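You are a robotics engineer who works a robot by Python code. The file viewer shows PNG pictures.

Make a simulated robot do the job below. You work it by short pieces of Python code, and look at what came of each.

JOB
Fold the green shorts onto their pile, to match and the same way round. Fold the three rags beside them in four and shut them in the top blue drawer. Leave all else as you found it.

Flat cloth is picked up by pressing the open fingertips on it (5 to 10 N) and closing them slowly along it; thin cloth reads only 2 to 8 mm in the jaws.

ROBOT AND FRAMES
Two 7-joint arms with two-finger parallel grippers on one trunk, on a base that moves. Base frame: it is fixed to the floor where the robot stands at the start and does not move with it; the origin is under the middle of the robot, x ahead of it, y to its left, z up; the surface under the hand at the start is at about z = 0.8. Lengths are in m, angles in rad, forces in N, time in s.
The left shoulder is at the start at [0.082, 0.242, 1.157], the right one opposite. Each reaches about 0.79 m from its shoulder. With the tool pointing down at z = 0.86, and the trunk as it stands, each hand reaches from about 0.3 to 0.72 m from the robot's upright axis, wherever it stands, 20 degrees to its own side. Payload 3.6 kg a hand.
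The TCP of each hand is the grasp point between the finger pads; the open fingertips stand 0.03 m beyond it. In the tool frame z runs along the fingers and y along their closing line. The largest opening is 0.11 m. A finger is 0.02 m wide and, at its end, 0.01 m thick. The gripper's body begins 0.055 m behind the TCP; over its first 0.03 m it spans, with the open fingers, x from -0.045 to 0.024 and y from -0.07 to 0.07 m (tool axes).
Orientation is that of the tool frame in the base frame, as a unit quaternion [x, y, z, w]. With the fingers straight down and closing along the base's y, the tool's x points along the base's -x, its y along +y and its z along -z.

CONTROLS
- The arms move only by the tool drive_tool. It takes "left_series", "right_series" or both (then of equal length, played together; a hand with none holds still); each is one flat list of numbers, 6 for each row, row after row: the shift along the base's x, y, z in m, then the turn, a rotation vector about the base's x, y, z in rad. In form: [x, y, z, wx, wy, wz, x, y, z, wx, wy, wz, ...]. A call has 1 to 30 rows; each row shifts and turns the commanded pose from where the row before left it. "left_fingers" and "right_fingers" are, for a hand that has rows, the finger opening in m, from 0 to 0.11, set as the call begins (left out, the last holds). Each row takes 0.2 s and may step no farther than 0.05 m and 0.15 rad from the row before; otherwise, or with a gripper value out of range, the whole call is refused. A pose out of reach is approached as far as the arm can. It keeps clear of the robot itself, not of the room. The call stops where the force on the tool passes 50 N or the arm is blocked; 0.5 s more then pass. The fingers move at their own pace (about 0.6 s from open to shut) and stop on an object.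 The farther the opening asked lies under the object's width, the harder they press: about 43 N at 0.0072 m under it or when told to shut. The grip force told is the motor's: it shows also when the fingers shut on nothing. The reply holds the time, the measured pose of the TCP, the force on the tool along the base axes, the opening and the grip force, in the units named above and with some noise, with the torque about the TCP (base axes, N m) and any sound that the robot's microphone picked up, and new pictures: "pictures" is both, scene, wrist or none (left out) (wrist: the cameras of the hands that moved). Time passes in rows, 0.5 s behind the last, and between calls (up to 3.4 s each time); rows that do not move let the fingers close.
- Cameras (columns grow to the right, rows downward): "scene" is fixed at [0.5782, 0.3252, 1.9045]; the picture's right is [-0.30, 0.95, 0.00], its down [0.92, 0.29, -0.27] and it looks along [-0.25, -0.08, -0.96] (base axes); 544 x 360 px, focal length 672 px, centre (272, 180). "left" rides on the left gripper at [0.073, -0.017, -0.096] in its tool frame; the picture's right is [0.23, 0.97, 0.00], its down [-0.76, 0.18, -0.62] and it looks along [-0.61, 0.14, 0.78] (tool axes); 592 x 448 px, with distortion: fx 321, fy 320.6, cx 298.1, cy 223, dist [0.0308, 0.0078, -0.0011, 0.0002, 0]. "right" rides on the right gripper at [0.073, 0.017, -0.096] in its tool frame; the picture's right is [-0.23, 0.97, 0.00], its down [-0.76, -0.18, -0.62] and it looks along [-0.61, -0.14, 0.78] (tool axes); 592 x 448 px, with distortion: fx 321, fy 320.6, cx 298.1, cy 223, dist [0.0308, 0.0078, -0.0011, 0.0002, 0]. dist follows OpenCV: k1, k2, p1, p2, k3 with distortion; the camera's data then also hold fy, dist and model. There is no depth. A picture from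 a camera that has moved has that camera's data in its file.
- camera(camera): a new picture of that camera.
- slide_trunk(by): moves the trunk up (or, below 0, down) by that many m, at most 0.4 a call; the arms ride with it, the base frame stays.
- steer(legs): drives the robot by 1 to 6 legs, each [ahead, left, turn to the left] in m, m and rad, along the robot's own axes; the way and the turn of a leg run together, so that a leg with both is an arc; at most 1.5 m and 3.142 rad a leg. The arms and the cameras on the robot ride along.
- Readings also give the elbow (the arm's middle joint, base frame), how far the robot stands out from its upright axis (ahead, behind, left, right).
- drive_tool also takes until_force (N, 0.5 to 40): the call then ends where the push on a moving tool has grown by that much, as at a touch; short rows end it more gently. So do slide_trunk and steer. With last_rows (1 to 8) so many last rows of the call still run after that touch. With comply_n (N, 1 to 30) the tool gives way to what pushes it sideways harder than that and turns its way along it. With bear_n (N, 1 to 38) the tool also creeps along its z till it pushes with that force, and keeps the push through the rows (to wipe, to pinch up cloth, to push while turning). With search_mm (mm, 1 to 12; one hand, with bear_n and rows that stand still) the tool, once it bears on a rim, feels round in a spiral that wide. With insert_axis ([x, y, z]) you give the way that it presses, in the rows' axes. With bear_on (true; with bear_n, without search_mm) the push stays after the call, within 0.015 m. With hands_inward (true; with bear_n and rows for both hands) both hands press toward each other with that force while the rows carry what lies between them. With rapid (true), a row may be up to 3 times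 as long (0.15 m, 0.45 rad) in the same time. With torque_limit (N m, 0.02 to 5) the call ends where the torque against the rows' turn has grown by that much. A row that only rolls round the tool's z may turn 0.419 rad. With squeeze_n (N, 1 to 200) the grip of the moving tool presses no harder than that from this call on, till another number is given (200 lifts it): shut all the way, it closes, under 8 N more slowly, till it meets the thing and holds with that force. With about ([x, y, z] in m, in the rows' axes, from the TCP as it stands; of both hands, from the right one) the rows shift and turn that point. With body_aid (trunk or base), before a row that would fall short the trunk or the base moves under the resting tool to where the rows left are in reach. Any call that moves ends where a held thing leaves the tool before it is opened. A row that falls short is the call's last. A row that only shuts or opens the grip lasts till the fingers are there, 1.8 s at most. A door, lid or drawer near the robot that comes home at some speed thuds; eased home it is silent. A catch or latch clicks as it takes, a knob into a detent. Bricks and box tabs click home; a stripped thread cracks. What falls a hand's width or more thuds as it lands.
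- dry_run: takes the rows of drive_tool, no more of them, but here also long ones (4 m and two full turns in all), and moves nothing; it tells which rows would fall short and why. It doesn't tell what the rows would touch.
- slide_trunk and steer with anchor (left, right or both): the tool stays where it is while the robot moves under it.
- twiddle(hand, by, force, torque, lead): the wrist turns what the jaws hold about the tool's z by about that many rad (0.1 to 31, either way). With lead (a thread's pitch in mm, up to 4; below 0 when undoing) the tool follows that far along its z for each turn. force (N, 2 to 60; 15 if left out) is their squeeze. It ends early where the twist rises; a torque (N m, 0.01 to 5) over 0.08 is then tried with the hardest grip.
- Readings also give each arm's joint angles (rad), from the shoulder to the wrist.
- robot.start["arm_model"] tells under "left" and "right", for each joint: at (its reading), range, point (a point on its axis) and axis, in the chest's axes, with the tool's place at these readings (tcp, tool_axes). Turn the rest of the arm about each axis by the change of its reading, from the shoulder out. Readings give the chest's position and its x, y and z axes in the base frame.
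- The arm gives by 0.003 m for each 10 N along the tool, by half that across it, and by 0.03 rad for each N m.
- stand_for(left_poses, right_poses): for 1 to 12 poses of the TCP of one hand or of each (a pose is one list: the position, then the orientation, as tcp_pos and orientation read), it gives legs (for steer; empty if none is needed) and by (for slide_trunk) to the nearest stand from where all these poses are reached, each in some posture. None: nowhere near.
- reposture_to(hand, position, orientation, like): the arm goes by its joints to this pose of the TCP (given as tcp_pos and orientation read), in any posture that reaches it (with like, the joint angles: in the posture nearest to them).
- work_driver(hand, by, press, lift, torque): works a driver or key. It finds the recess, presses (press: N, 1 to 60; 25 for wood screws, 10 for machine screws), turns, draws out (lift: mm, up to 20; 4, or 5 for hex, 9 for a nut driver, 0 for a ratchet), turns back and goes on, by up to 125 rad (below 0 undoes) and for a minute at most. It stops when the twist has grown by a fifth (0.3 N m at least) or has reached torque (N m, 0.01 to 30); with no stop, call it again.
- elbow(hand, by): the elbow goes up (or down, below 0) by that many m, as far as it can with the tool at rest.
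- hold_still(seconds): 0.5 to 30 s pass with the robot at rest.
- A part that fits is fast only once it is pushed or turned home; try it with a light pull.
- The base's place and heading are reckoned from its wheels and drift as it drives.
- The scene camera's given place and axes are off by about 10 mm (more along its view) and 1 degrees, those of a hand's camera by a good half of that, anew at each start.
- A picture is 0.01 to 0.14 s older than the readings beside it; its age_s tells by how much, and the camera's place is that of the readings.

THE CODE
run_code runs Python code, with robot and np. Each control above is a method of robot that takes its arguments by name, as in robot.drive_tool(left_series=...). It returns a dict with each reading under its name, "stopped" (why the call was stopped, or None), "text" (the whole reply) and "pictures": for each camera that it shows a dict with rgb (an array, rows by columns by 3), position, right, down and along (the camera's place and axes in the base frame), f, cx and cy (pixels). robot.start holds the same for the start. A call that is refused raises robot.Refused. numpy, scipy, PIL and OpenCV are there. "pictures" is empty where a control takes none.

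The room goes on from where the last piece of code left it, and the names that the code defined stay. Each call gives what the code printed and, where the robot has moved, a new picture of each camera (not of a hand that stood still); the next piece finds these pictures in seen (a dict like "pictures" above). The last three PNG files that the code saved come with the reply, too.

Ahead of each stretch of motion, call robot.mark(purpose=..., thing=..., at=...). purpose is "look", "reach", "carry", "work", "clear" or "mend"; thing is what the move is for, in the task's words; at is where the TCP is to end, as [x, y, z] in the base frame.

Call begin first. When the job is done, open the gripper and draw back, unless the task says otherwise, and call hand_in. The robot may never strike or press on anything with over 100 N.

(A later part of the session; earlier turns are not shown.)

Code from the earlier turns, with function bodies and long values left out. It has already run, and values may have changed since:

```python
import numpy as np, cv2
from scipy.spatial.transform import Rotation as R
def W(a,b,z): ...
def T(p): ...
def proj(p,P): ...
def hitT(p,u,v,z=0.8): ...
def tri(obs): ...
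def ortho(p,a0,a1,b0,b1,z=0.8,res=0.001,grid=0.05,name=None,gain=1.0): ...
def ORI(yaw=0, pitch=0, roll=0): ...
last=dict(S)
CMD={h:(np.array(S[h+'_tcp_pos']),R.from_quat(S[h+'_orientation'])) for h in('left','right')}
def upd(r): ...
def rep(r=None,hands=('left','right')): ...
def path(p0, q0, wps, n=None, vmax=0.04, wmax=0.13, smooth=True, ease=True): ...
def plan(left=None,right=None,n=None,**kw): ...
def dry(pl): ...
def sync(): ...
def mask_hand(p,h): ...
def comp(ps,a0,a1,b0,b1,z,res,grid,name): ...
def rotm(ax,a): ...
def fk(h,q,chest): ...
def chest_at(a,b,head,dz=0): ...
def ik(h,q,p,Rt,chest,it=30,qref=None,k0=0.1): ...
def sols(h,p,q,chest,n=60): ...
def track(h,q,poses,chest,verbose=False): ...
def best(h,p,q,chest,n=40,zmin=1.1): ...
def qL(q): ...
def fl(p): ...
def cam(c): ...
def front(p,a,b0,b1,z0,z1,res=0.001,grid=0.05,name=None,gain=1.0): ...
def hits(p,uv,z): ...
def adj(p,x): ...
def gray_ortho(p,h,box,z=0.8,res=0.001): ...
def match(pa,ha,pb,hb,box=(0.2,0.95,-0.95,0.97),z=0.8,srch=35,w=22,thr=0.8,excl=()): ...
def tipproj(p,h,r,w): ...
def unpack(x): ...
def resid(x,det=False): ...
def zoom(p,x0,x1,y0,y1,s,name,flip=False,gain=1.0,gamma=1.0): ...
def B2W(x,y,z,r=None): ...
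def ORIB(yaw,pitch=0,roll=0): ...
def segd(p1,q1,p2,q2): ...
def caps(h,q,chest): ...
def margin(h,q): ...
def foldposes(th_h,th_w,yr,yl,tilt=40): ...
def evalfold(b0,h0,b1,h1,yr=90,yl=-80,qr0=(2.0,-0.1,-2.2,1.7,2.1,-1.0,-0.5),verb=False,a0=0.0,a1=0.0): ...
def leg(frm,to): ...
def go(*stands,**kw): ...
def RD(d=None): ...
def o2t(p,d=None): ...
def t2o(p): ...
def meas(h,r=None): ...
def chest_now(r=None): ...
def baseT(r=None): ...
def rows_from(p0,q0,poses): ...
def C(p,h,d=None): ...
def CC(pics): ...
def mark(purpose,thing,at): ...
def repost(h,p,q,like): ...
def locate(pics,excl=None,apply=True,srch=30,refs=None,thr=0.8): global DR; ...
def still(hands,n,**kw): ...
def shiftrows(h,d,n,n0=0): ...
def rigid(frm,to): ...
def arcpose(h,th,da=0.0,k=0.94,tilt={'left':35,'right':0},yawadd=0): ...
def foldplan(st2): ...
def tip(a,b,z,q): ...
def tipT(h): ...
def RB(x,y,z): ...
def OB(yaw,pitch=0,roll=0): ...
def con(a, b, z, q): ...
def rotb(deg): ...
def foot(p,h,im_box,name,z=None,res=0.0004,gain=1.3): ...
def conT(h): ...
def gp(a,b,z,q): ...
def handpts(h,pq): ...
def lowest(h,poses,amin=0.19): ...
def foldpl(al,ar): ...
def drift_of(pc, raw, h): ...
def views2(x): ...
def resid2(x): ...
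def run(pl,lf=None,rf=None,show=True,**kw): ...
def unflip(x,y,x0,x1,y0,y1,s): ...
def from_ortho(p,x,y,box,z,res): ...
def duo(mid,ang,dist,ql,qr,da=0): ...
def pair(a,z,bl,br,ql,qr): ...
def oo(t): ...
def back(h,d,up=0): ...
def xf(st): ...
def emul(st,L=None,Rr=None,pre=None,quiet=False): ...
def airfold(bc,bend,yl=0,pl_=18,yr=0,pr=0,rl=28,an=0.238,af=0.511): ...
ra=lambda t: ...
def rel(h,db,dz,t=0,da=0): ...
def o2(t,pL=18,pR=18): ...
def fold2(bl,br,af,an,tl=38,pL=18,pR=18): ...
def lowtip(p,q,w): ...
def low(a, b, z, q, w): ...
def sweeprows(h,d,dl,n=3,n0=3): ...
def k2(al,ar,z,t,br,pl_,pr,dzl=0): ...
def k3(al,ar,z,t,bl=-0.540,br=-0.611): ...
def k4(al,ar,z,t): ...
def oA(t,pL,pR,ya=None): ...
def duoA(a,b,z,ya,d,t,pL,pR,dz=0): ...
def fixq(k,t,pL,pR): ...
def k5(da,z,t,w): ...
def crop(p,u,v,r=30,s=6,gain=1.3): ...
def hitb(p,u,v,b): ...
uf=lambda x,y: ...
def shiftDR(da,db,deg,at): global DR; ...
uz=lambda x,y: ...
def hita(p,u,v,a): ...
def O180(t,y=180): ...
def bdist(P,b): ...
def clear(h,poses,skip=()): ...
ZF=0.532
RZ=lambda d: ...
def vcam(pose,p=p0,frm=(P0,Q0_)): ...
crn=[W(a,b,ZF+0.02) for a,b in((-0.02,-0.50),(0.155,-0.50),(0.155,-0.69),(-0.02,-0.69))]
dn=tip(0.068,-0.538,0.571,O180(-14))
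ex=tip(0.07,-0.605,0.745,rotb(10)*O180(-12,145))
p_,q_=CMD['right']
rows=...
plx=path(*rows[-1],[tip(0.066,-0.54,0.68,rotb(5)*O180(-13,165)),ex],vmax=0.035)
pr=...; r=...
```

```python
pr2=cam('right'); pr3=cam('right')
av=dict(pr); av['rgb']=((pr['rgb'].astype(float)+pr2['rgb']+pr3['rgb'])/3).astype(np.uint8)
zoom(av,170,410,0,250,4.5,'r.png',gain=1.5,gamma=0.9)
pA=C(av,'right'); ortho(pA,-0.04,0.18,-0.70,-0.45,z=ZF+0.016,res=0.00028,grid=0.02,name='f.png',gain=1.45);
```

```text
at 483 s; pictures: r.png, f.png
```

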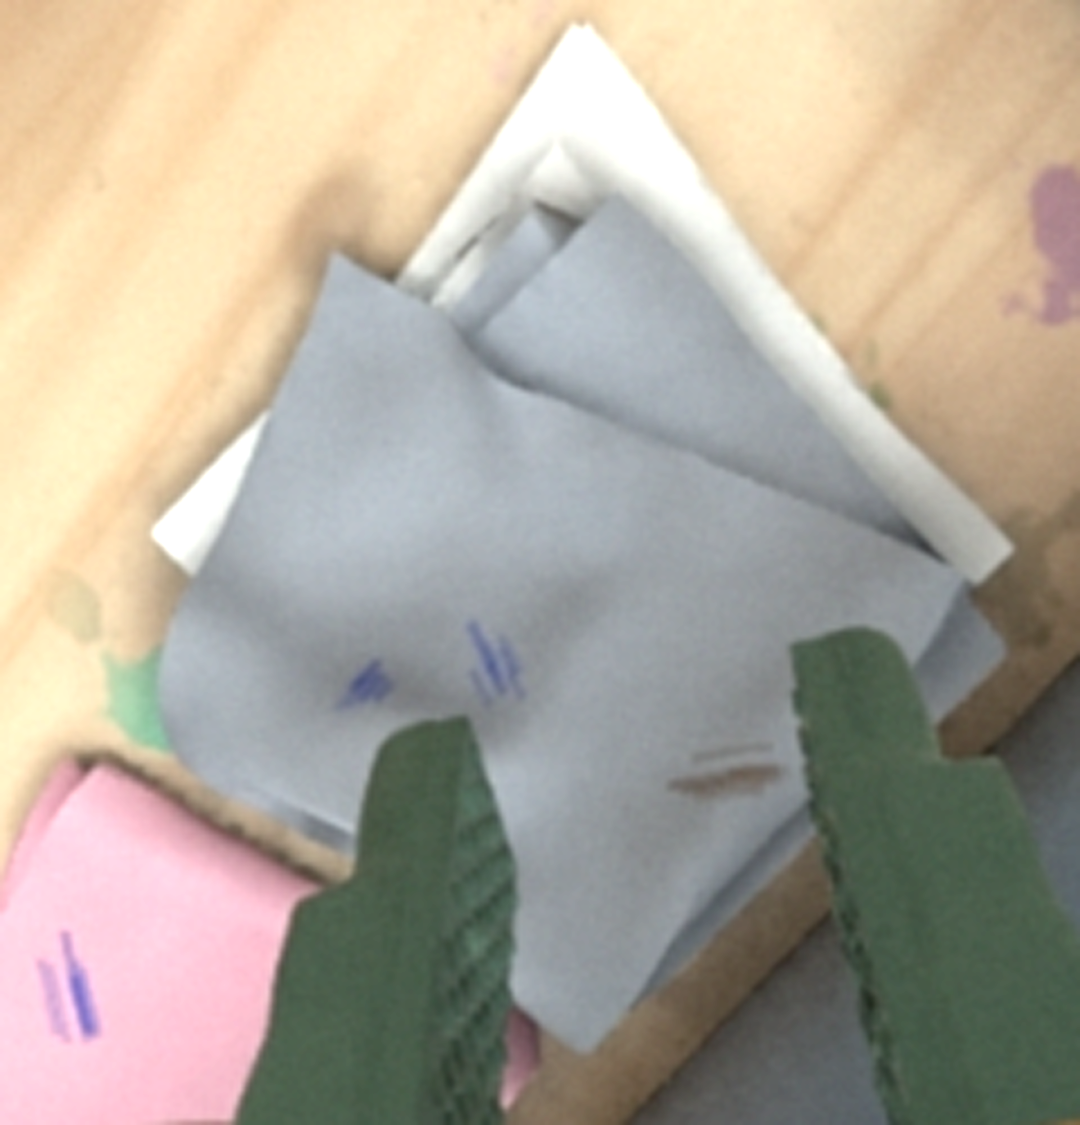

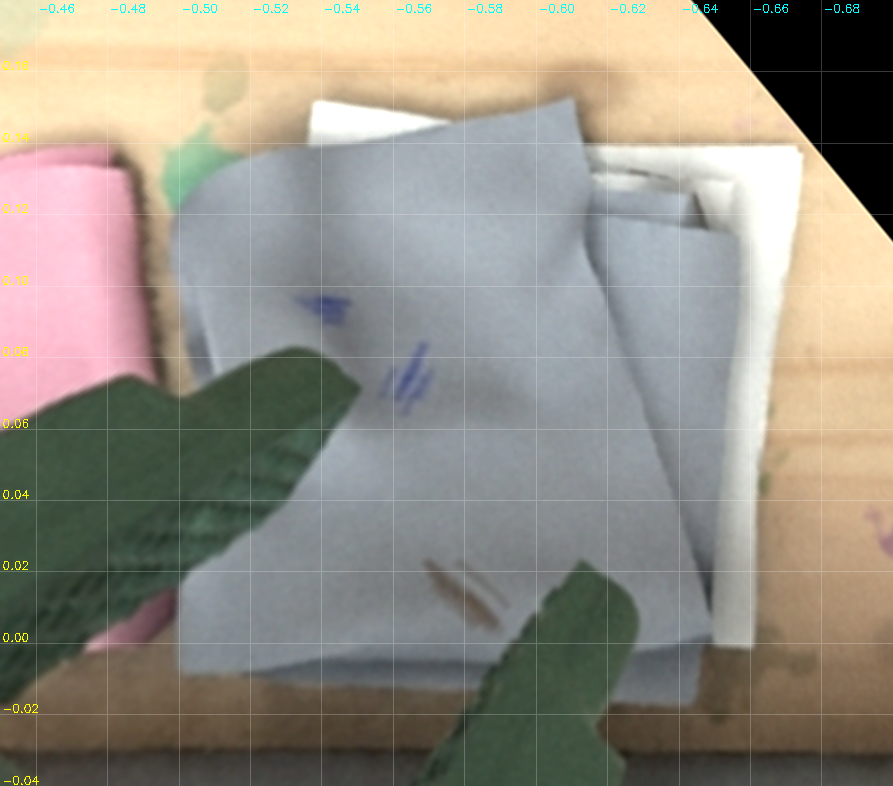

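```python
qs=ORI(104,0)
hv=tip(0.076,-0.6065,0.60,qs)
pl=plan(right=[tip(0.072,-0.606,0.68,rotb(3)*O180(-3,116)),hv],vmax=0.03,wmax=0.12)
clear('right',pl['right'],skip=('floor',)); r=dry(pl)
if 'every' in r['text']:
    mark('mend','grey rag',hv[0])
    r=run(pl,rf=0.07)
    prs=[cam('right') for _ in range(3)]; bv=dict(prs[0]); bv['rgb']=(sum(x['rgb'].astype(float) for x in prs)/3).astype(np.uint8)
    pB=C(bv,'right'); foot(pB,'right',(-0.04,0.18,-0.70,-0.45),'f.png',z=ZF+0.016,res=0.00028,gain=1.45); zoom(bv,0,592,0,300,2,'r.png',gain=1.4)
```

```text
{'table/hand': (0.041, 8), 'front/hand': (0.04, 8)} J [ 0.84  1.15 -1.8   0.72 -1.    0.76  0.35]
every row is in reach
t 485.5 stopped None base [-0.2368, -0.0039, 0.24] trunk [-0.277, 0.486]
  right T [ 0.0759 -0.6064  0.6301] ypr [104.2  -0.2   0.1] F [-0.8  1.3  0.3] w 0.0695 g 0.1 J [ 0.92  1.14 -1.97  0.73 -0.87  0.72  0.32] elb [-0.08 -0.46  1.04]
at 485 s; pictures: scene, right, f.png, r.png
```

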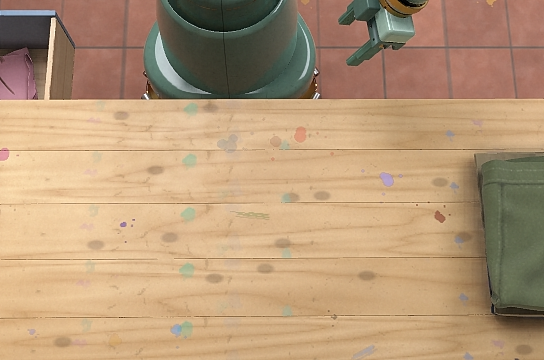

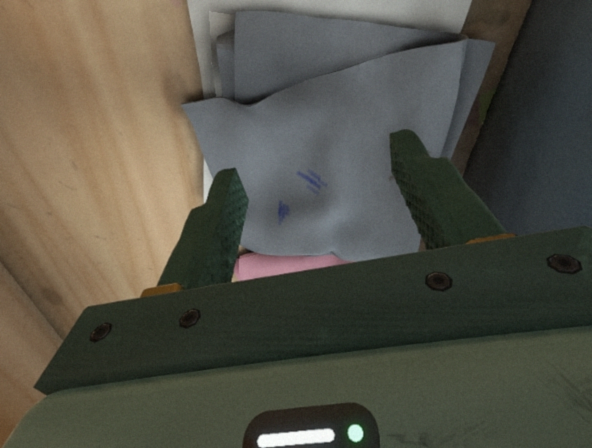

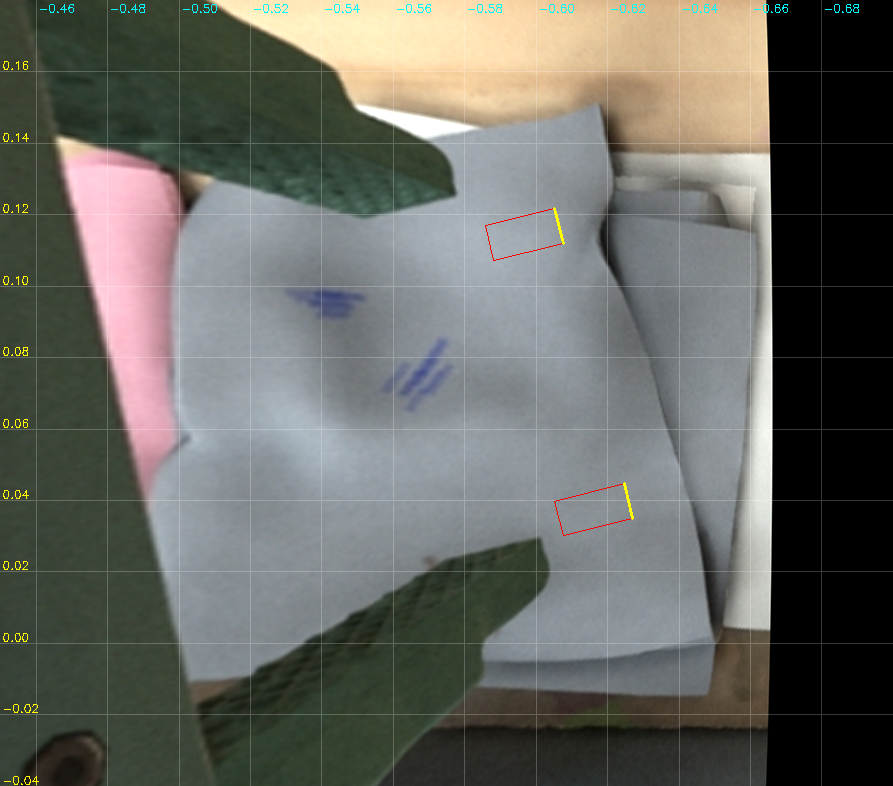

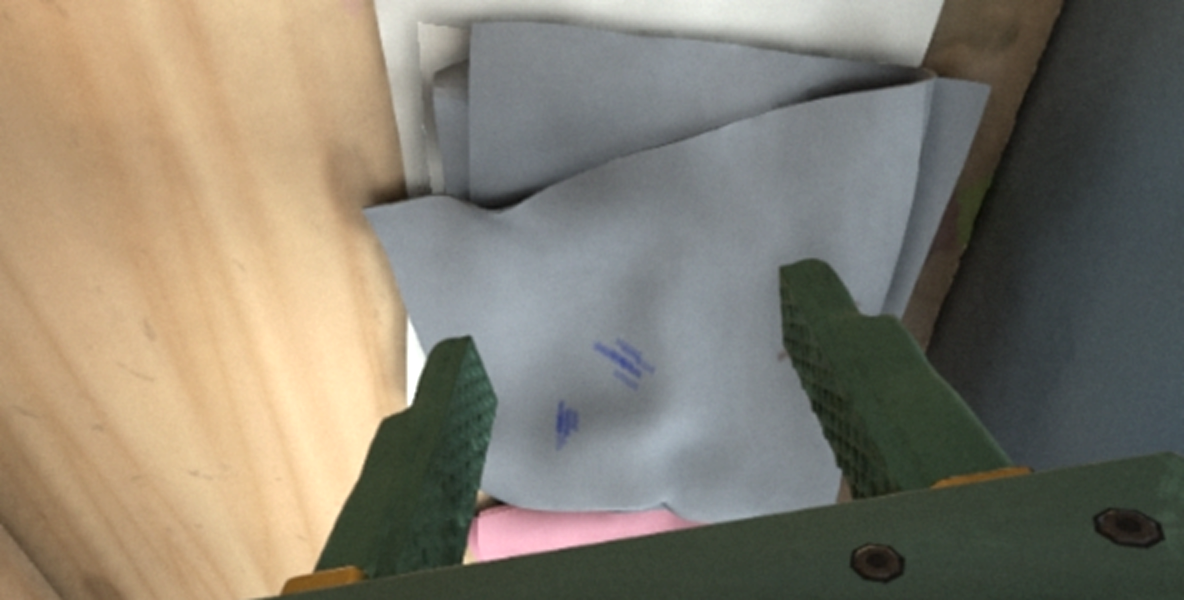

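```python
pts={'topcorner':((335,253),(363,208)),'c2':((617,193),(471,23)),'nearend':((962,575),(935,76)),'lownear':((1004,655),(991,86)),'blue1':((372,685),(566,420)),'blue2':((492,662),(624,360)),'dip':((510,385),(500,210)),'whiteup':((557,143),(418,24))}
print(T(pA['position']),T(pB['position']))
for k,(a_,b_) in pts.items():
    ua=(170+(a_[0]+.5)/4.5-.5,(a_[1]+.5)/4.5-.5); ub=((b_[0]+.5)/2-.5,(b_[1]+.5)/2-.5)
    X,e=tri([(pA,*ua),(pB,*ub)]); print(k,T(X).round(4),np.round(e,1))
```

```text
[ 0.10015127 -0.62570617  0.89287747] [ 0.08507462 -0.68025857  0.73355814]
topcorner [ 0.1566 -0.6101  0.5277] [1.7 2.7]
c2 [ 0.1159 -0.6588  0.5319] [2.  3.7]
nearend [ 0.0032 -0.65    0.5514] [1.6 4.2]
lownear [-0.0241 -0.6442  0.529 ] [0.6 1.5]
blue1 [ 0.0941 -0.5424  0.5468] [1.1 1.5]
blue2 [ 0.0743 -0.5635  0.5398] [0.4 0.6]
dip [ 0.1107 -0.6148  0.5421] [2.6 4.1]
whiteup [ 0.1318 -0.658   0.5253] [1.4 2.6]
at 485 s; pictures: none, as the robot has not moved
```

```python
F0=np.array(last['right_ft_force'])
t1=tip(0.076,-0.6065,0.5415,qs)
mark('mend','grey rag',t1[0])
r=run({'right':path(*CMD['right'],[t1],vmax=0.02)+[t1,t1]})
print(tipT('right'),np.array(last['right_ft_force'])-F0)
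def snap(name='r.png',z=ZF+0.010,g=1.5):
    prs=[cam('right') for _ in range(3)]; v=dict(prs[0]); v['rgb']=(sum(x['rgb'].astype(float) for x in prs)/3).astype(np.uint8)
    zoom(v,0,592,0,300,2,name,gain=g); p=C(v,'right'); foot(p,'right',(-0.04,0.18,-0.70,-0.45),'f.png',z=z,res=0.00032,gain=g); return p
pC=snap()
```

```text
t 486.8 stopped None base [-0.2368, -0.0039, 0.24] trunk [-0.277, 0.486]
  right T [ 0.0762 -0.6057  0.5934] ypr [103.8  -0.1   0.1] F [-0.5  0.4  0.1] w 0.0695 g 0.1 J [ 0.72  0.85 -1.93  0.17 -0.63  0.95  0.01] elb [-0.06 -0.4   0.96]
[ 0.07617689 -0.60578111  0.56340006] [ 0.5 -0.8 -0.2]
at 487 s; pictures: scene, right, r.png, f.png
```

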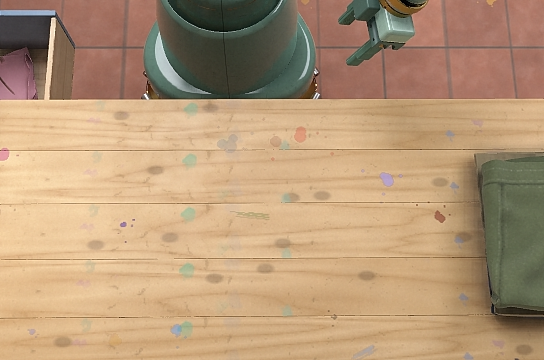

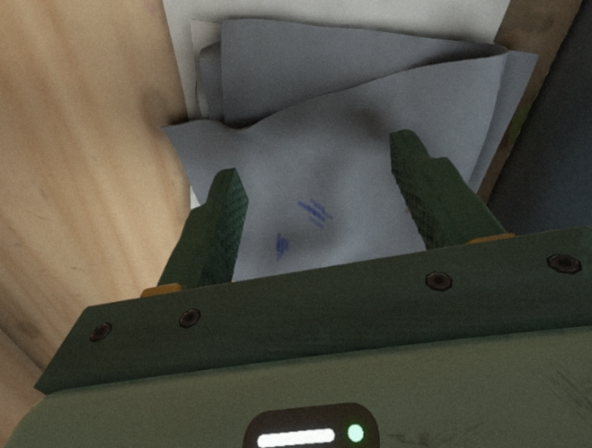

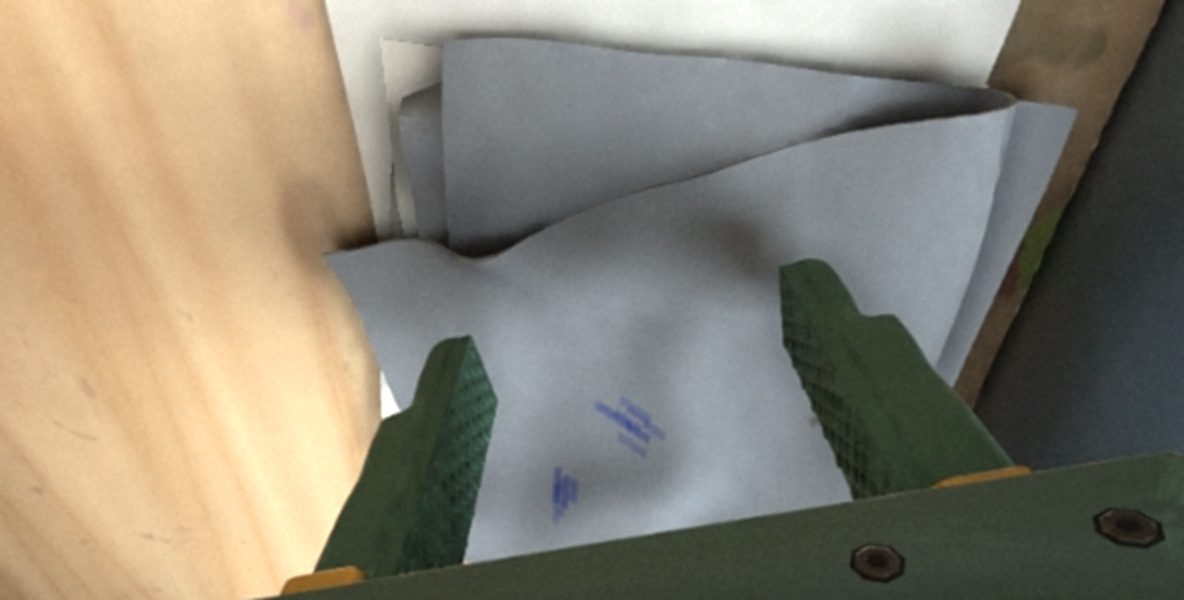

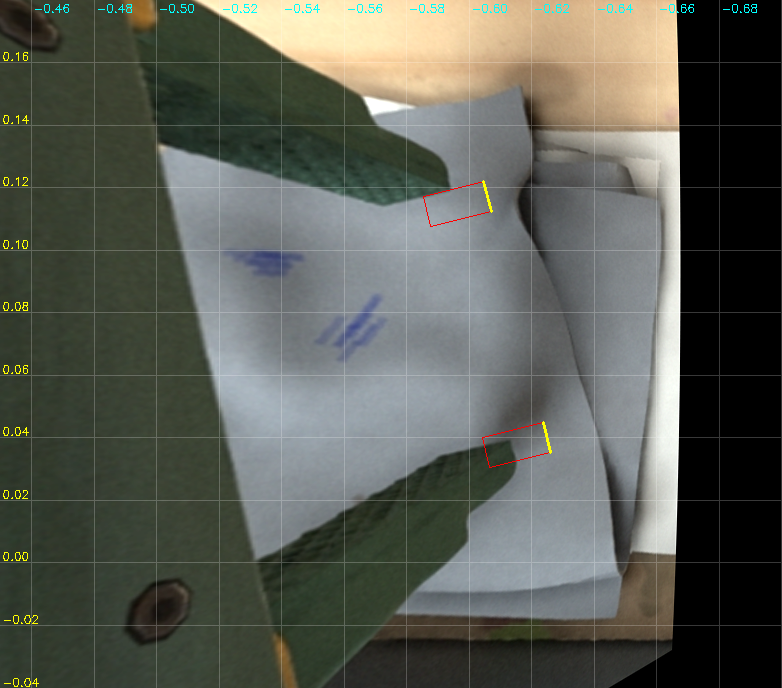

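```python
ptsC={'topcorner':(324,254),'c2':(444,41),'nearend':(1017,100),'lownear':(1077,108),'blue1':(564,490),'blue2':(629,423),'dip':(476,260),'whiteup':(383,40)}
for k,(a_,b_) in pts.items():
    ub=((b_[0]+.5)/2-.5,(b_[1]+.5)/2-.5); c_=ptsC[k]; uc=((c_[0]+.5)/2-.5,(c_[1]+.5)/2-.5)
    X,e=tri([(pC,*uc),(pB,*ub)]); print(k,T(X).round(4),np.round(e,1))
mark('mend','grey rag',t1[0])
r=upd(robot.slide_trunk(by=-0.07,anchor='right')); sync(); rep(r); print(tipT('right'),tipT('left'))
```

```text
topcorner [ 0.1555 -0.6134  0.5349] [0.3 0.2]
c2 [ 0.1157 -0.6609  0.543 ] [0.1 0.1]
nearend [ 0.0032 -0.6514  0.5545] [0.2 0.2]
lownear [-0.0198 -0.6462  0.538 ] [0.2 0.2]
blue1 [ 0.095  -0.5482  0.5544] [0.3 0.2]
blue2 [ 0.0755 -0.568   0.5471] [0.7 0.5]
dip [ 0.111  -0.6221  0.56  ] [2.  1.6]
whiteup [ 0.1328 -0.6587  0.525 ] [0.3 0.2]
t 487.7 stopped None base [-0.2368, -0.0039, 0.24] trunk [-0.273, 0.49]
  left T [0.1603 0.2914 0.9609] ypr [-81.9  24.   -0.1] F [-0.2 -0.   0.4] w 0.0604 g 0.0 J [ 1.36  1.32 -1.24  2.33  2.08 -1.46 -0.04] elb [-0.01  0.59  1.13]
  right T [ 0.0763 -0.6063  0.5932] ypr [104.   -0.1   0.1] F [-0.6  0.6  0.2] w 0.0695 g 0.1 J [ 0.69  0.79 -1.86  0.04 -0.68  1.03 -0.05] elb [-0.06 -0.39  0.95]
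[ 0.07625209 -0.6063144   0.56320006] [0.16194424 0.27927541 0.93349722]
at 488 s; pictures: scene, left
```

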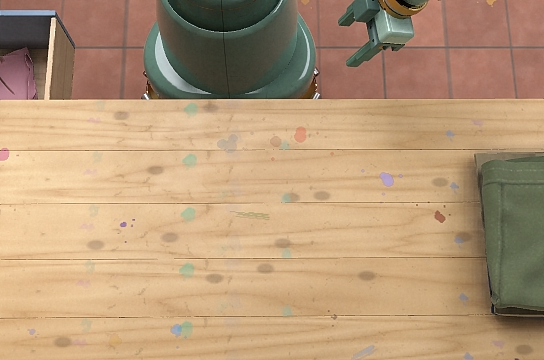

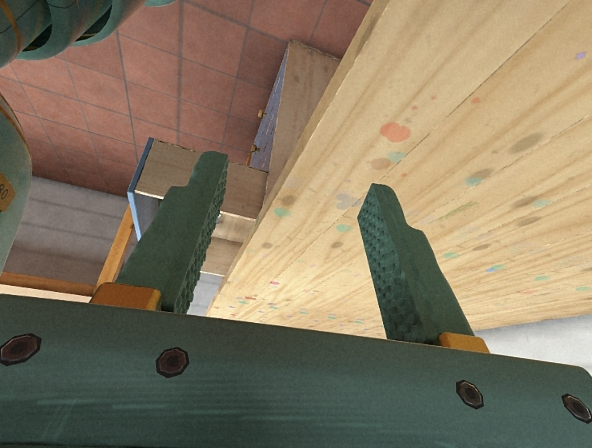

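```python
print(r['text'][:700])
```

```text
t: 487.7
left_tcp_pos: [0.073, 0.3104, 0.9609]
left_orientation: [0.548, 0.81, -0.117, 0.172]
left_ft_force: [-0.2, -0.1, 0.4]
left_moment: [0.04, -0.02, 0.03]
left_width: 0.0604
left_gripper_force: 0.0
left_joint angles: [1.361, 1.316, -1.236, 2.33, 2.082, -1.459, -0.04]
left_elbow: [-0.1848, 0.559, 1.126]
right_tcp_pos: [0.2053, -0.5814, 0.5932]
right_orientation: [0.856, -0.517, 0.0, 0.001]
right_ft_force: [-0.8, 0.4, 0.2]
right_moment: [-0.05, -0.12, -0.01]
right_width: 0.0695
right_gripper_force: 0.1
right_joint angles: [0.693, 0.794, -1.855, 0.037, -0.679, 1.03, -0.047]
right_elbow: [0.0569, -0.3919, 0.9461]
right hand out of reach, approached as far as the arm can: row 1
trunk travel
at 488 s; pictures: none, as the robot has not moved
```

```python
def srot(f,z=0.542,pit=-14,ang=-14,piv=(-0.008,-0.50),c0=(0.0745,-0.607)):
    th=np.radians(ang*f); d=np.array(c0)-piv; c=np.array(piv)+np.array([[np.cos(th),-np.sin(th)],[np.sin(th),np.cos(th)]])@d
    return con(c[0],c[1],z,ORI(104+ang*f,pit))
t1=srot(0)
plA=path(*CMD['right'],[srot(0,z=0.566,pit=-10),t1],vmax=0.012,wmax=0.07)
plB=[srot(f) for f in np.linspace(0,1,7)[1:]]
r=dry({'right':plA+plB+[srot(1,z=0.535)]}); clear('right',plA+plB,skip=('floor',)); print(len(plA))
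if 'every' in r['text']:
    mark('mend','grey rag',t1[0]); F0=np.array(last['right_ft_force'])
    r=run({'right':plA+[t1]}); print(tipT('right'),lowtip(*meas('right'),0.07),np.array(last['right_ft_force'])-F0)
    pD=snap()
```

```text
right hand would fall short: row 2, 3, 11, 13 (row 2: joint 4 at its end (1 is at the shoulder); short by 0.002 m and 0.052 rad; another posture of the arm reaches the last pose; with body_aid the robot looks for a place from which the rows are in reach)
{'front/arm': (0.035, 11), 'front/hand': (0.016, 11), 'wallR/hand': (0.051, 0)} J [ 0.61  0.77 -1.7   0.06 -0.85  0.7   0.41]
6
at 488 s; pictures: scene
```

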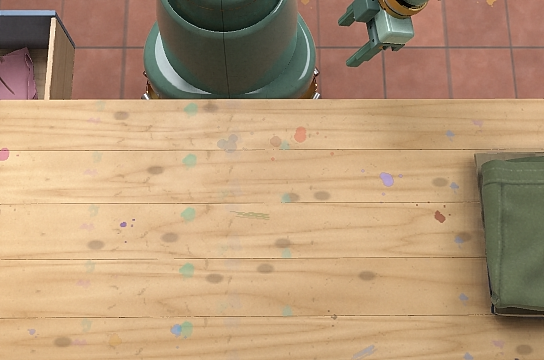

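```python
def srot(f,z=0.542,pit=-24,ang=-13,piv=(-0.008,-0.50),c0=(0.083,-0.603)):
    th=np.radians(ang*f); d=np.array(c0)-piv; c=np.array(piv)+np.array([[np.cos(th),-np.sin(th)],[np.sin(th),np.cos(th)]])@d
    return con(c[0],c[1],z,ORI(104+ang*f,pit))
t1=srot(0)
plA=path(*CMD['right'],[srot(0,z=0.567,pit=-17),t1],vmax=0.012,wmax=0.09)
plB=[srot(f) for f in np.linspace(0,1,7)[1:]]
r=dry({'right':plA+plB+[srot(1,z=0.535)]}); clear('right',plA+plB,skip=('floor',)); print(len(plA))
```

```text
right hand would fall short: row 2, 3, 4, 5, 14 (row 2: joint 4 at its end (1 is at the shoulder); short by 0.003 m and 0.07 rad; another posture of the arm reaches the last pose; with body_aid the robot looks for a place from which the rows are in reach)
{'table/arm': (0.052, 3), 'table/hand': (0.058, 2), 'front/arm': (0.045, 12), 'front/hand': (0.026, 12), 'wallR/hand': (0.053, 0)} J [ 0.63  0.7  -1.81  0.06 -1.05  0.52  0.78]
7
at 488 s; pictures: scene
```

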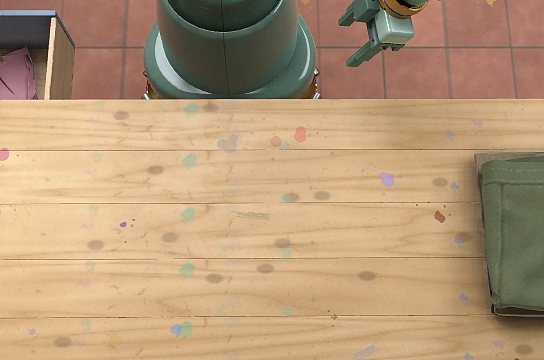

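```python
PIT=-12
up_=srot(0,z=0.612,pit=PIT)
pl=plan(right=[up_],vmax=0.025); r=dry(pl)
mark('mend','grey rag',srot(0,pit=PIT)[0])
r=run(pl,rf=0.062)
r=upd(robot.slide_trunk(by=-0.055)); sync(); rep(r); print(tipT('right'),tipT('left'),lowtip(*meas('right'),0.062), 'out of reach' in r['text'])
t1=srot(0,pit=PIT); plB=[srot(f,pit=PIT) for f in np.linspace(0,1,7)[1:]]
r=dry({'right':[t1]+plB+[srot(1,z=0.535,pit=PIT)]}); clear('right',[t1]+plB,skip=('floor',))
```

```text
right hand would fall short: row 1, 2, 3, 4 (row 1: joint 4 at its end (1 is at the shoulder); short by 0.008 m and 0.035 rad; another posture of the arm reaches the last pose; with body_aid the robot looks for a place from which the rows are in reach)
t 488.3 stopped None base [-0.2368, -0.0039, 0.24] trunk [-0.273, 0.49]
  right T [ 0.0765 -0.6071  0.5936] ypr [103.8  -0.1   0.1] F [-0.7  0.8 -0.4] w 0.0616 g 0.1 J [ 0.7   0.81 -1.86  0.07 -0.68  1.01 -0.03] elb [-0.06 -0.4   0.95]
t 489.4 stopped the force on the tool passed its limit at 63 N (the readings are from after the stop); the commanded pose is now the measured one base [-0.2367, -0.0038, 0.24] trunk [-0.247, 0.516]
  left T [0.1621 0.292  0.9284] ypr [-81.7  24.2  -0.7] F [0.3 0.  0.9] w 0.0604 g 0.1 J [ 1.22  1.31 -1.08  2.35  2.07 -1.5  -0.02] elb [-0.01  0.59  1.09]
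  right T [ 0.0748 -0.6092  0.5632] ypr [104.    0.1   0.6] F [-1.   2.1  7. ] w 0.0616 g 0.1 J [ 0.69  0.85 -1.54  0.14 -0.98  0.98  0.  ] elb [-0.06 -0.4   0.93]
[ 0.07445822 -0.60923206  0.5332015 ] [0.16345037 0.27975663 0.90102942] 0.5327835708214589 False
every row is in reach
{'table/arm': (0.052, 0), 'front/arm': (0.046, 6), 'front/hand': (0.027, 6), 'wallR/hand': (0.054, 6)} J [ 0.66  0.81 -1.53  0.06 -1.03  0.81  0.32]
at 489 s; hardest force stop 63 N; pictures: scene, right, left
```

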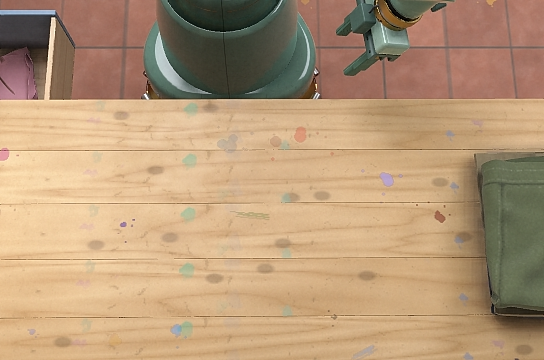

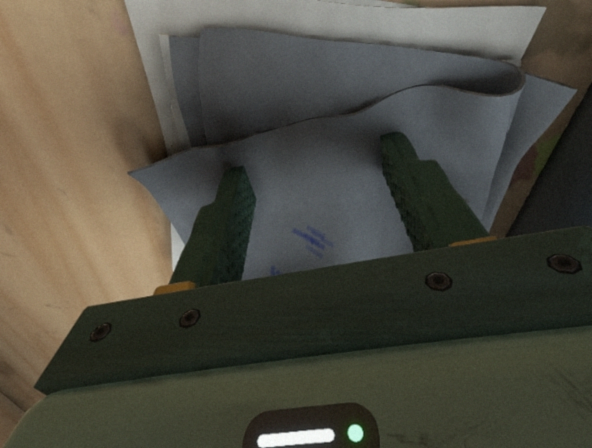

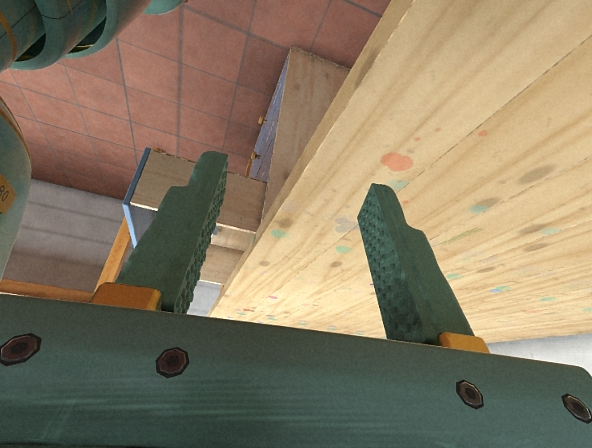

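```python
p_,q_=meas('right'); CMD['right']=(p_,q_)
up=[(p_+[0,0,0.004],q_),(p_+[0,0,0.008],q_)]
r=dry({'right':up})
if 'every' in r['text']:
    mark('mend','grey rag',up[-1][0])
    r=run({'right':up}); print(tipT('right'),'out of reach' in r['text'])
    pD=snap(z=ZF+0.008)
```

```text
every row is in reach
t 490.4 stopped None base [-0.2368, -0.0039, 0.24] trunk [-0.247, 0.516]
  right T [ 0.0735 -0.608   0.5689] ypr [104.    0.1   0.7] F [-0.7  1.1  0. ] w 0.0616 g 0.0 J [ 0.7   1.01 -1.58  0.47 -1.03  0.84  0.21] elb [-0.08 -0.44  0.96]
[ 0.07313098 -0.60800075  0.53890246] False
at 490 s; pictures: scene, right, r.png, f.png
```

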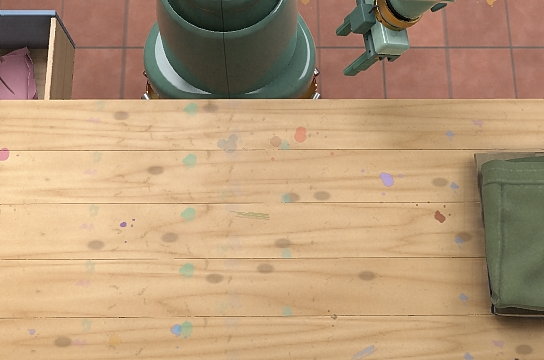

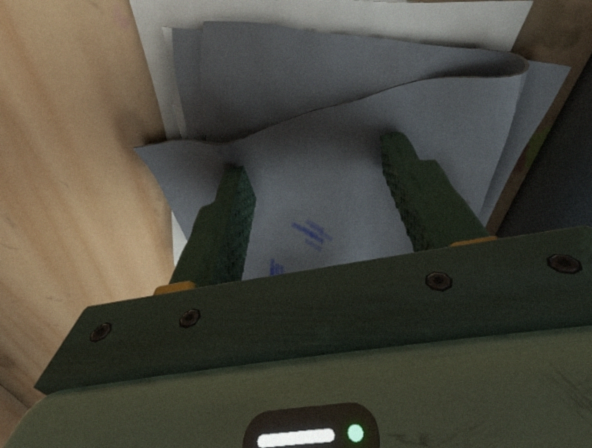

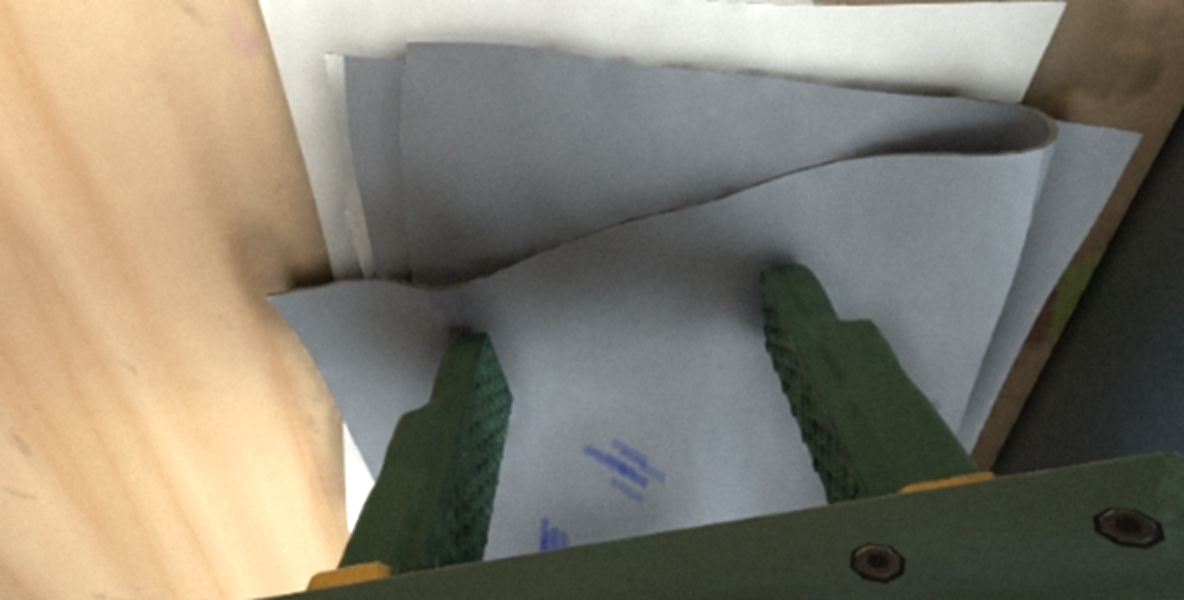

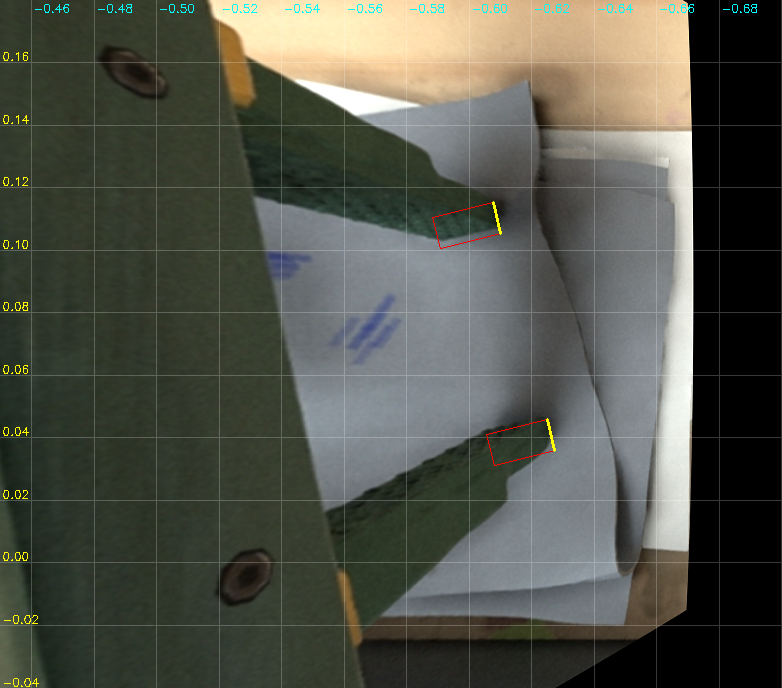

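```python
Ps,Qs=meas('right'); piv=W(-0.008,-0.50,0)
def rotp(deg,dz=0.0):
    Rz=R.from_euler('z',np.radians(deg)); return (Rz.apply(Ps-piv)+piv+[0,0,dz],Rz*Qs)
rows=[rotp(-1.5,-0.0005),rotp(-3.2,-0.001),rotp(-5,-0.001)]
r=dry({'right':rows+[rotp(-8,-0.001),rotp(-12,-0.001)]}); clear('right',rows+[rotp(-12)],skip=('floor',))
if 'every' in r['text']:
    mark('mend','grey rag',rotp(-12)[0])
    r=run({'right':rows},until_force=6); print(tipT('right'),'out of reach' in r['text'])
    pE=snap(z=ZF+0.008)
```

```text
every row is in reach
{'front/arm': (0.039, 3), 'front/hand': (0.018, 3), 'wallR/hand': (0.03, 3)} J [ 0.63  1.   -1.52  0.38 -0.98  0.88  0.29]
t 491.5 stopped None base [-0.2368, -0.0039, 0.24] trunk [-0.247, 0.516]
  right T [ 0.0636 -0.6149  0.5681] ypr [98.6  0.2  0.8] F [-0.9  0.6 -0.2] w 0.0616 g 0.0 J [ 0.67  0.99 -1.56  0.4  -1.    0.87  0.23] elb [-0.08 -0.43  0.96]
[ 0.06315124 -0.61487082  0.538103  ] False
at 492 s; pictures: scene, right, r.png, f.png
```

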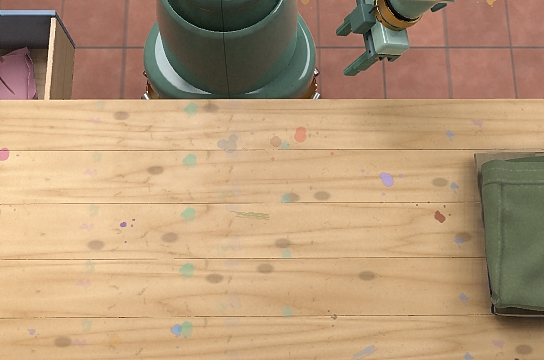

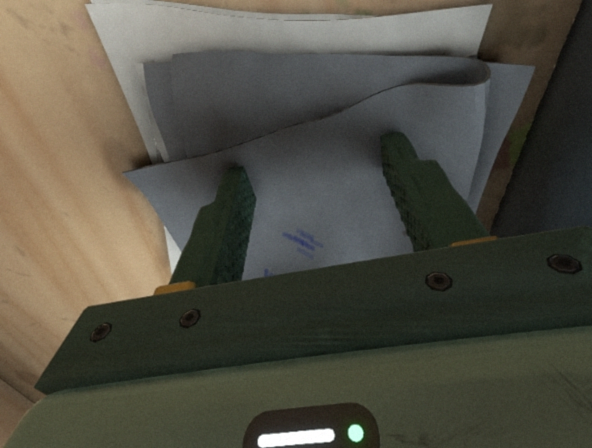

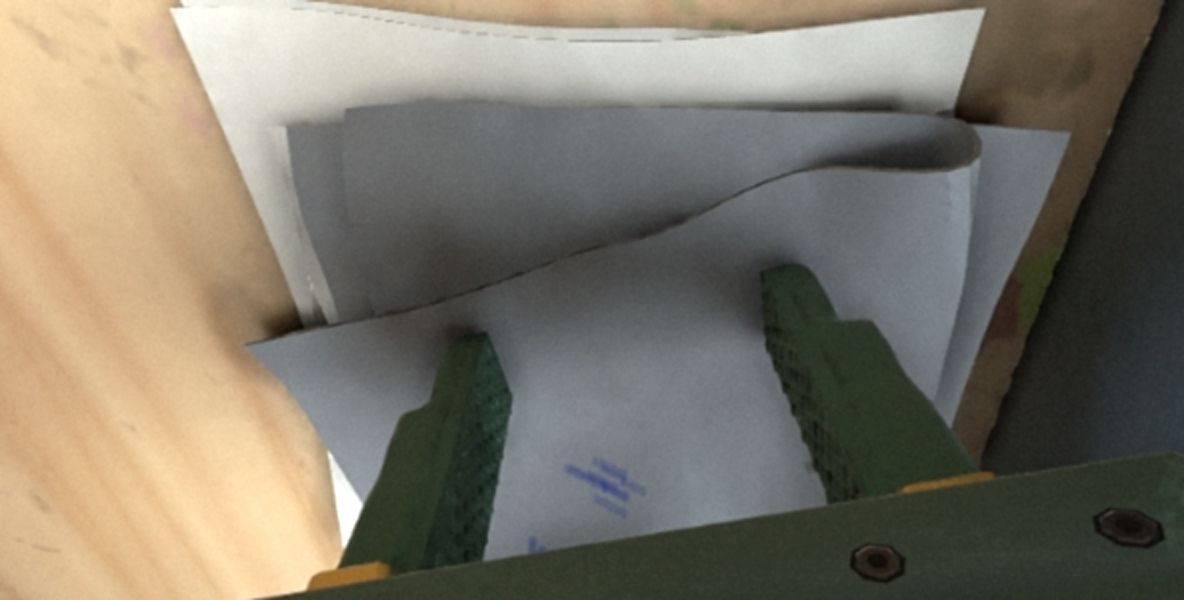

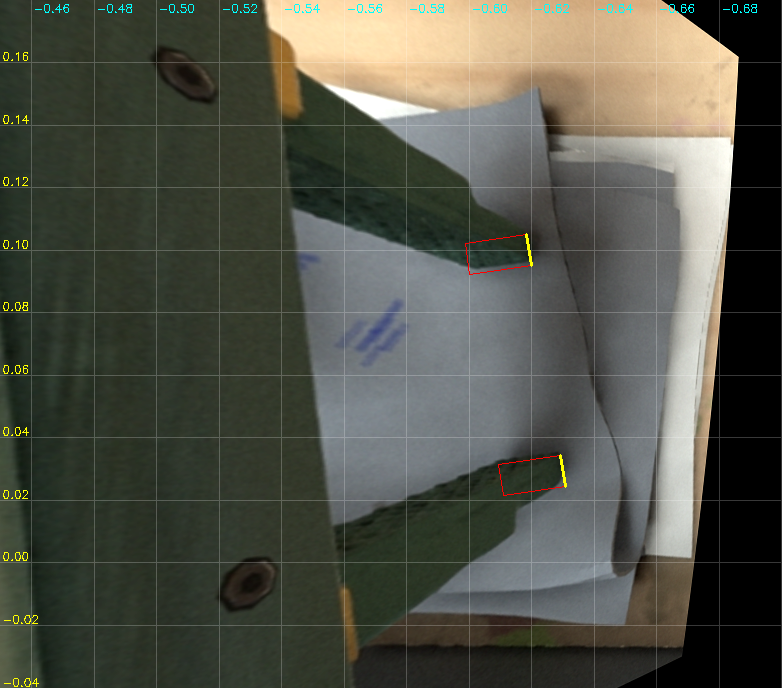

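```python
q3=rotb(-6)*ORI(98,-12); w3=0.062
def lowc(q,w):
    c=[q.apply([x,s*(w/2+t),0.03]) for x in(-.01,.01) for s in(-1,1) for t in(0,.01)]
    return min(c,key=lambda v:v[2])
def at1(a,b,z,q=q3,w=w3): return (W(a,b,z)-lowc(q,w),q)
print(T(lowc(q3,w3)))
s0=(0.116,-0.594); s1=(0.092,-0.632)
plA=path(*CMD['right'],[at1(0.108,-0.598,0.548,rotb(-3)*ORI(98,-6)),at1(*s0,0.545),at1(*s0,0.537)],vmax=0.012,wmax=0.07)
plB=[at1(s0[0]+(s1[0]-s0[0])*f,s0[1]+(s1[1]-s0[1])*f,0.533) for f in np.linspace(0,1,6)]
r=dry({'right':plA+plB}); clear('right',plA+plB,skip=('floor',)); print(len(plA))
```

```text
[ 0.03660337  0.00921573 -0.0354438 ]
every row is in reach
{'table/arm': (0.045, 6), 'table/hand': (0.038, 5), 'front/arm': (0.052, 11), 'front/hand': (0.023, 11), 'wallR/hand': (0.035, 11)} J [ 0.68  1.04 -1.59  0.53 -1.32  0.68  0.64]
6
at 492 s; pictures: scene
```

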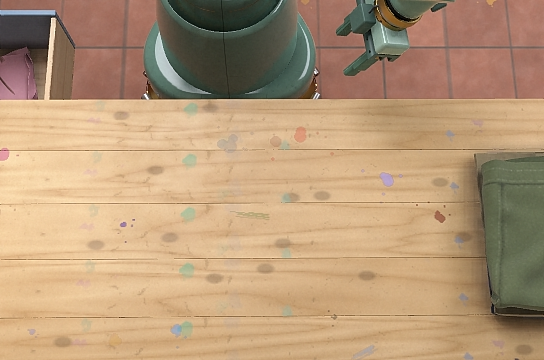

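```python
mark('mend','grey rag',plB[-1][0])
r=run({'right':plA},until_force=8)
lt=lowtip(*meas('right'),w3); print(lt,'out of reach' in r['text'])
if not r['stopped'] and 'out of reach' not in r['text']:
    r=still(('right',),4,bear_n=2,insert_axis=[0,0,-1]); print(lowtip(*meas('right'),w3),'out of reach' in r['text'])
    dS=W(s1[0]-s0[0],s1[1]-s0[1],0)
    if not r['stopped']:
        r=run({'right':sweeprows('right',dS/3,[0,0,0],3,0)},bear_n=2,insert_axis=[0,0,-1]); print(lowtip(*meas('right'),w3),'out of reach' in r['text'])
pF=snap(z=ZF+0.006)
```

```text
t 493.2 stopped None base [-0.2368, -0.0039, 0.24] trunk [-0.247, 0.516]
  right T [ 0.0804 -0.603   0.5721] ypr [ 99.3 -10.7   5.9] F [-0.7  0.5  0.2] w 0.0616 g 0.0 J [ 0.88  1.1  -1.88  0.81 -1.44  0.6   1.  ] elb [-0.07 -0.45  1.  ]
0.5368039198215144 False
t 494.4 stopped None base [-0.2368, -0.0039, 0.24] trunk [-0.247, 0.516]
  right T [ 0.08   -0.6035  0.5703] ypr [ 99.2 -10.9   5.8] F [-0.7  0.5  0.8] w 0.0616 g 0.0 J [ 0.87  1.09 -1.87  0.79 -1.43  0.6   0.99] elb [-0.07 -0.45  0.99]
0.5350473872511059 False
t 495.5 stopped None base [-0.2368, -0.0039, 0.24] trunk [-0.247, 0.516]
  right T [ 0.0718 -0.6154  0.5683] ypr [ 99.3 -10.8   5.8] F [0.1 1.2 1.4] w 0.0616 g 0.3 J [ 0.82  1.08 -1.82  0.72 -1.35  0.61  0.87] elb [-0.07 -0.45  0.99]
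0.5330392362534622 False
at 496 s; pictures: scene, right, r.png, f.png
```

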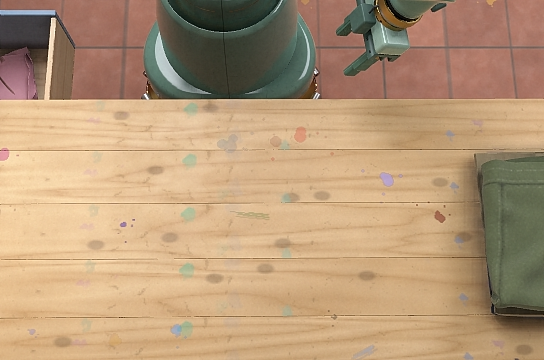

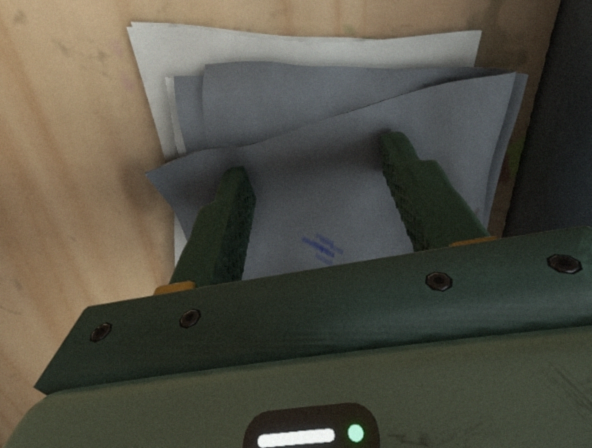

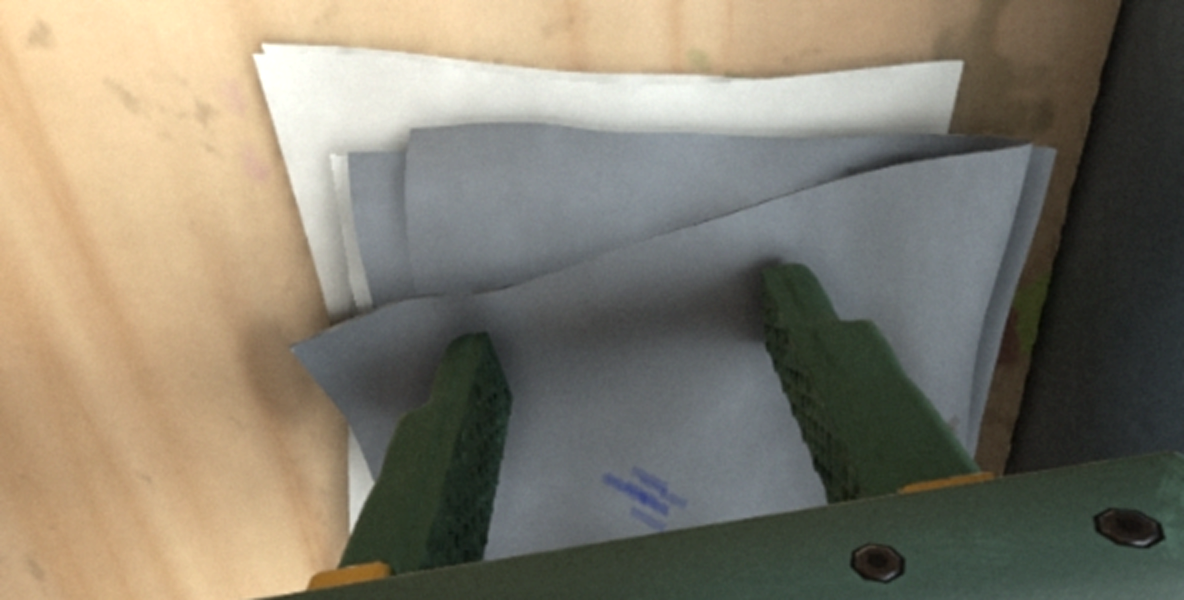

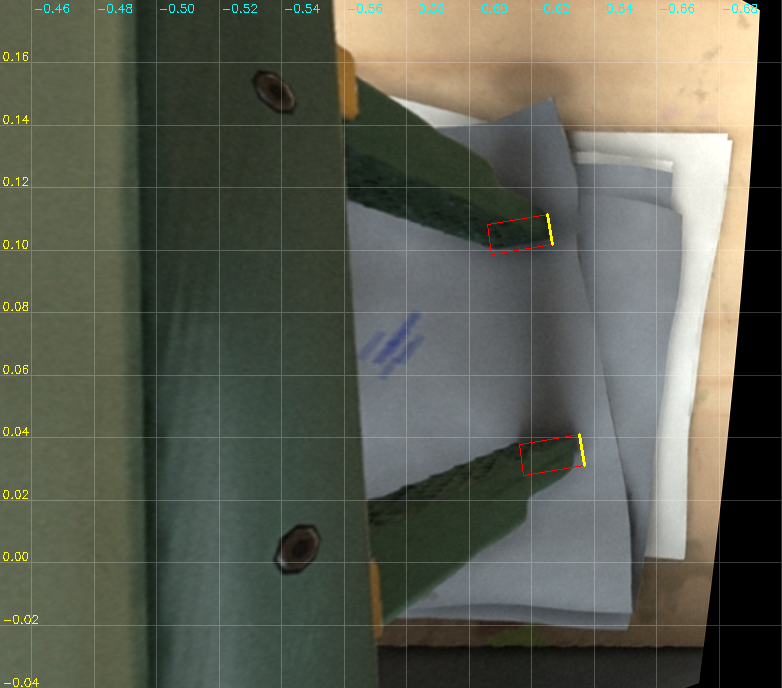

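```python
dS2=W(-0.012,-0.024,0)
rows=sweeprows('right',dS2,[0,0,0],5,0)
r=dry({'right':rows+[(rows[-1][0]-[0,0,0.004],rows[-1][1])]}); clear('right',rows,skip=('floor',))
if 'every' in r['text']:
    mark('mend','grey rag',rows[-1][0])
    r=run({'right':rows},bear_n=2,insert_axis=[0,0,-1]); print(lowtip(*meas('right'),w3),'out of reach' in r['text'])
pG=snap(z=ZF+0.006)
```

```text
every row is in reach
{'table/arm': (0.056, 0), 'table/hand': (0.049, 0), 'front/arm': (0.056, 4), 'front/hand': (0.028, 4), 'wallR/hand': (0.035, 4)} J [ 0.71  1.03 -1.65  0.52 -1.26  0.68  0.62]
t 497.0 stopped None base [-0.2368, -0.0038, 0.24] trunk [-0.247, 0.516]
  right T [ 0.06   -0.639   0.5675] ypr [ 99.2 -10.7   5.6] F [-0.   2.   2.1] w 0.0616 g 0.1 J [ 0.73  1.02 -1.7   0.51 -1.2   0.67  0.6 ] elb [-0.08 -0.44  0.96]
0.5323807087908409 False
at 497 s; pictures: scene, right, r.png, f.png
```

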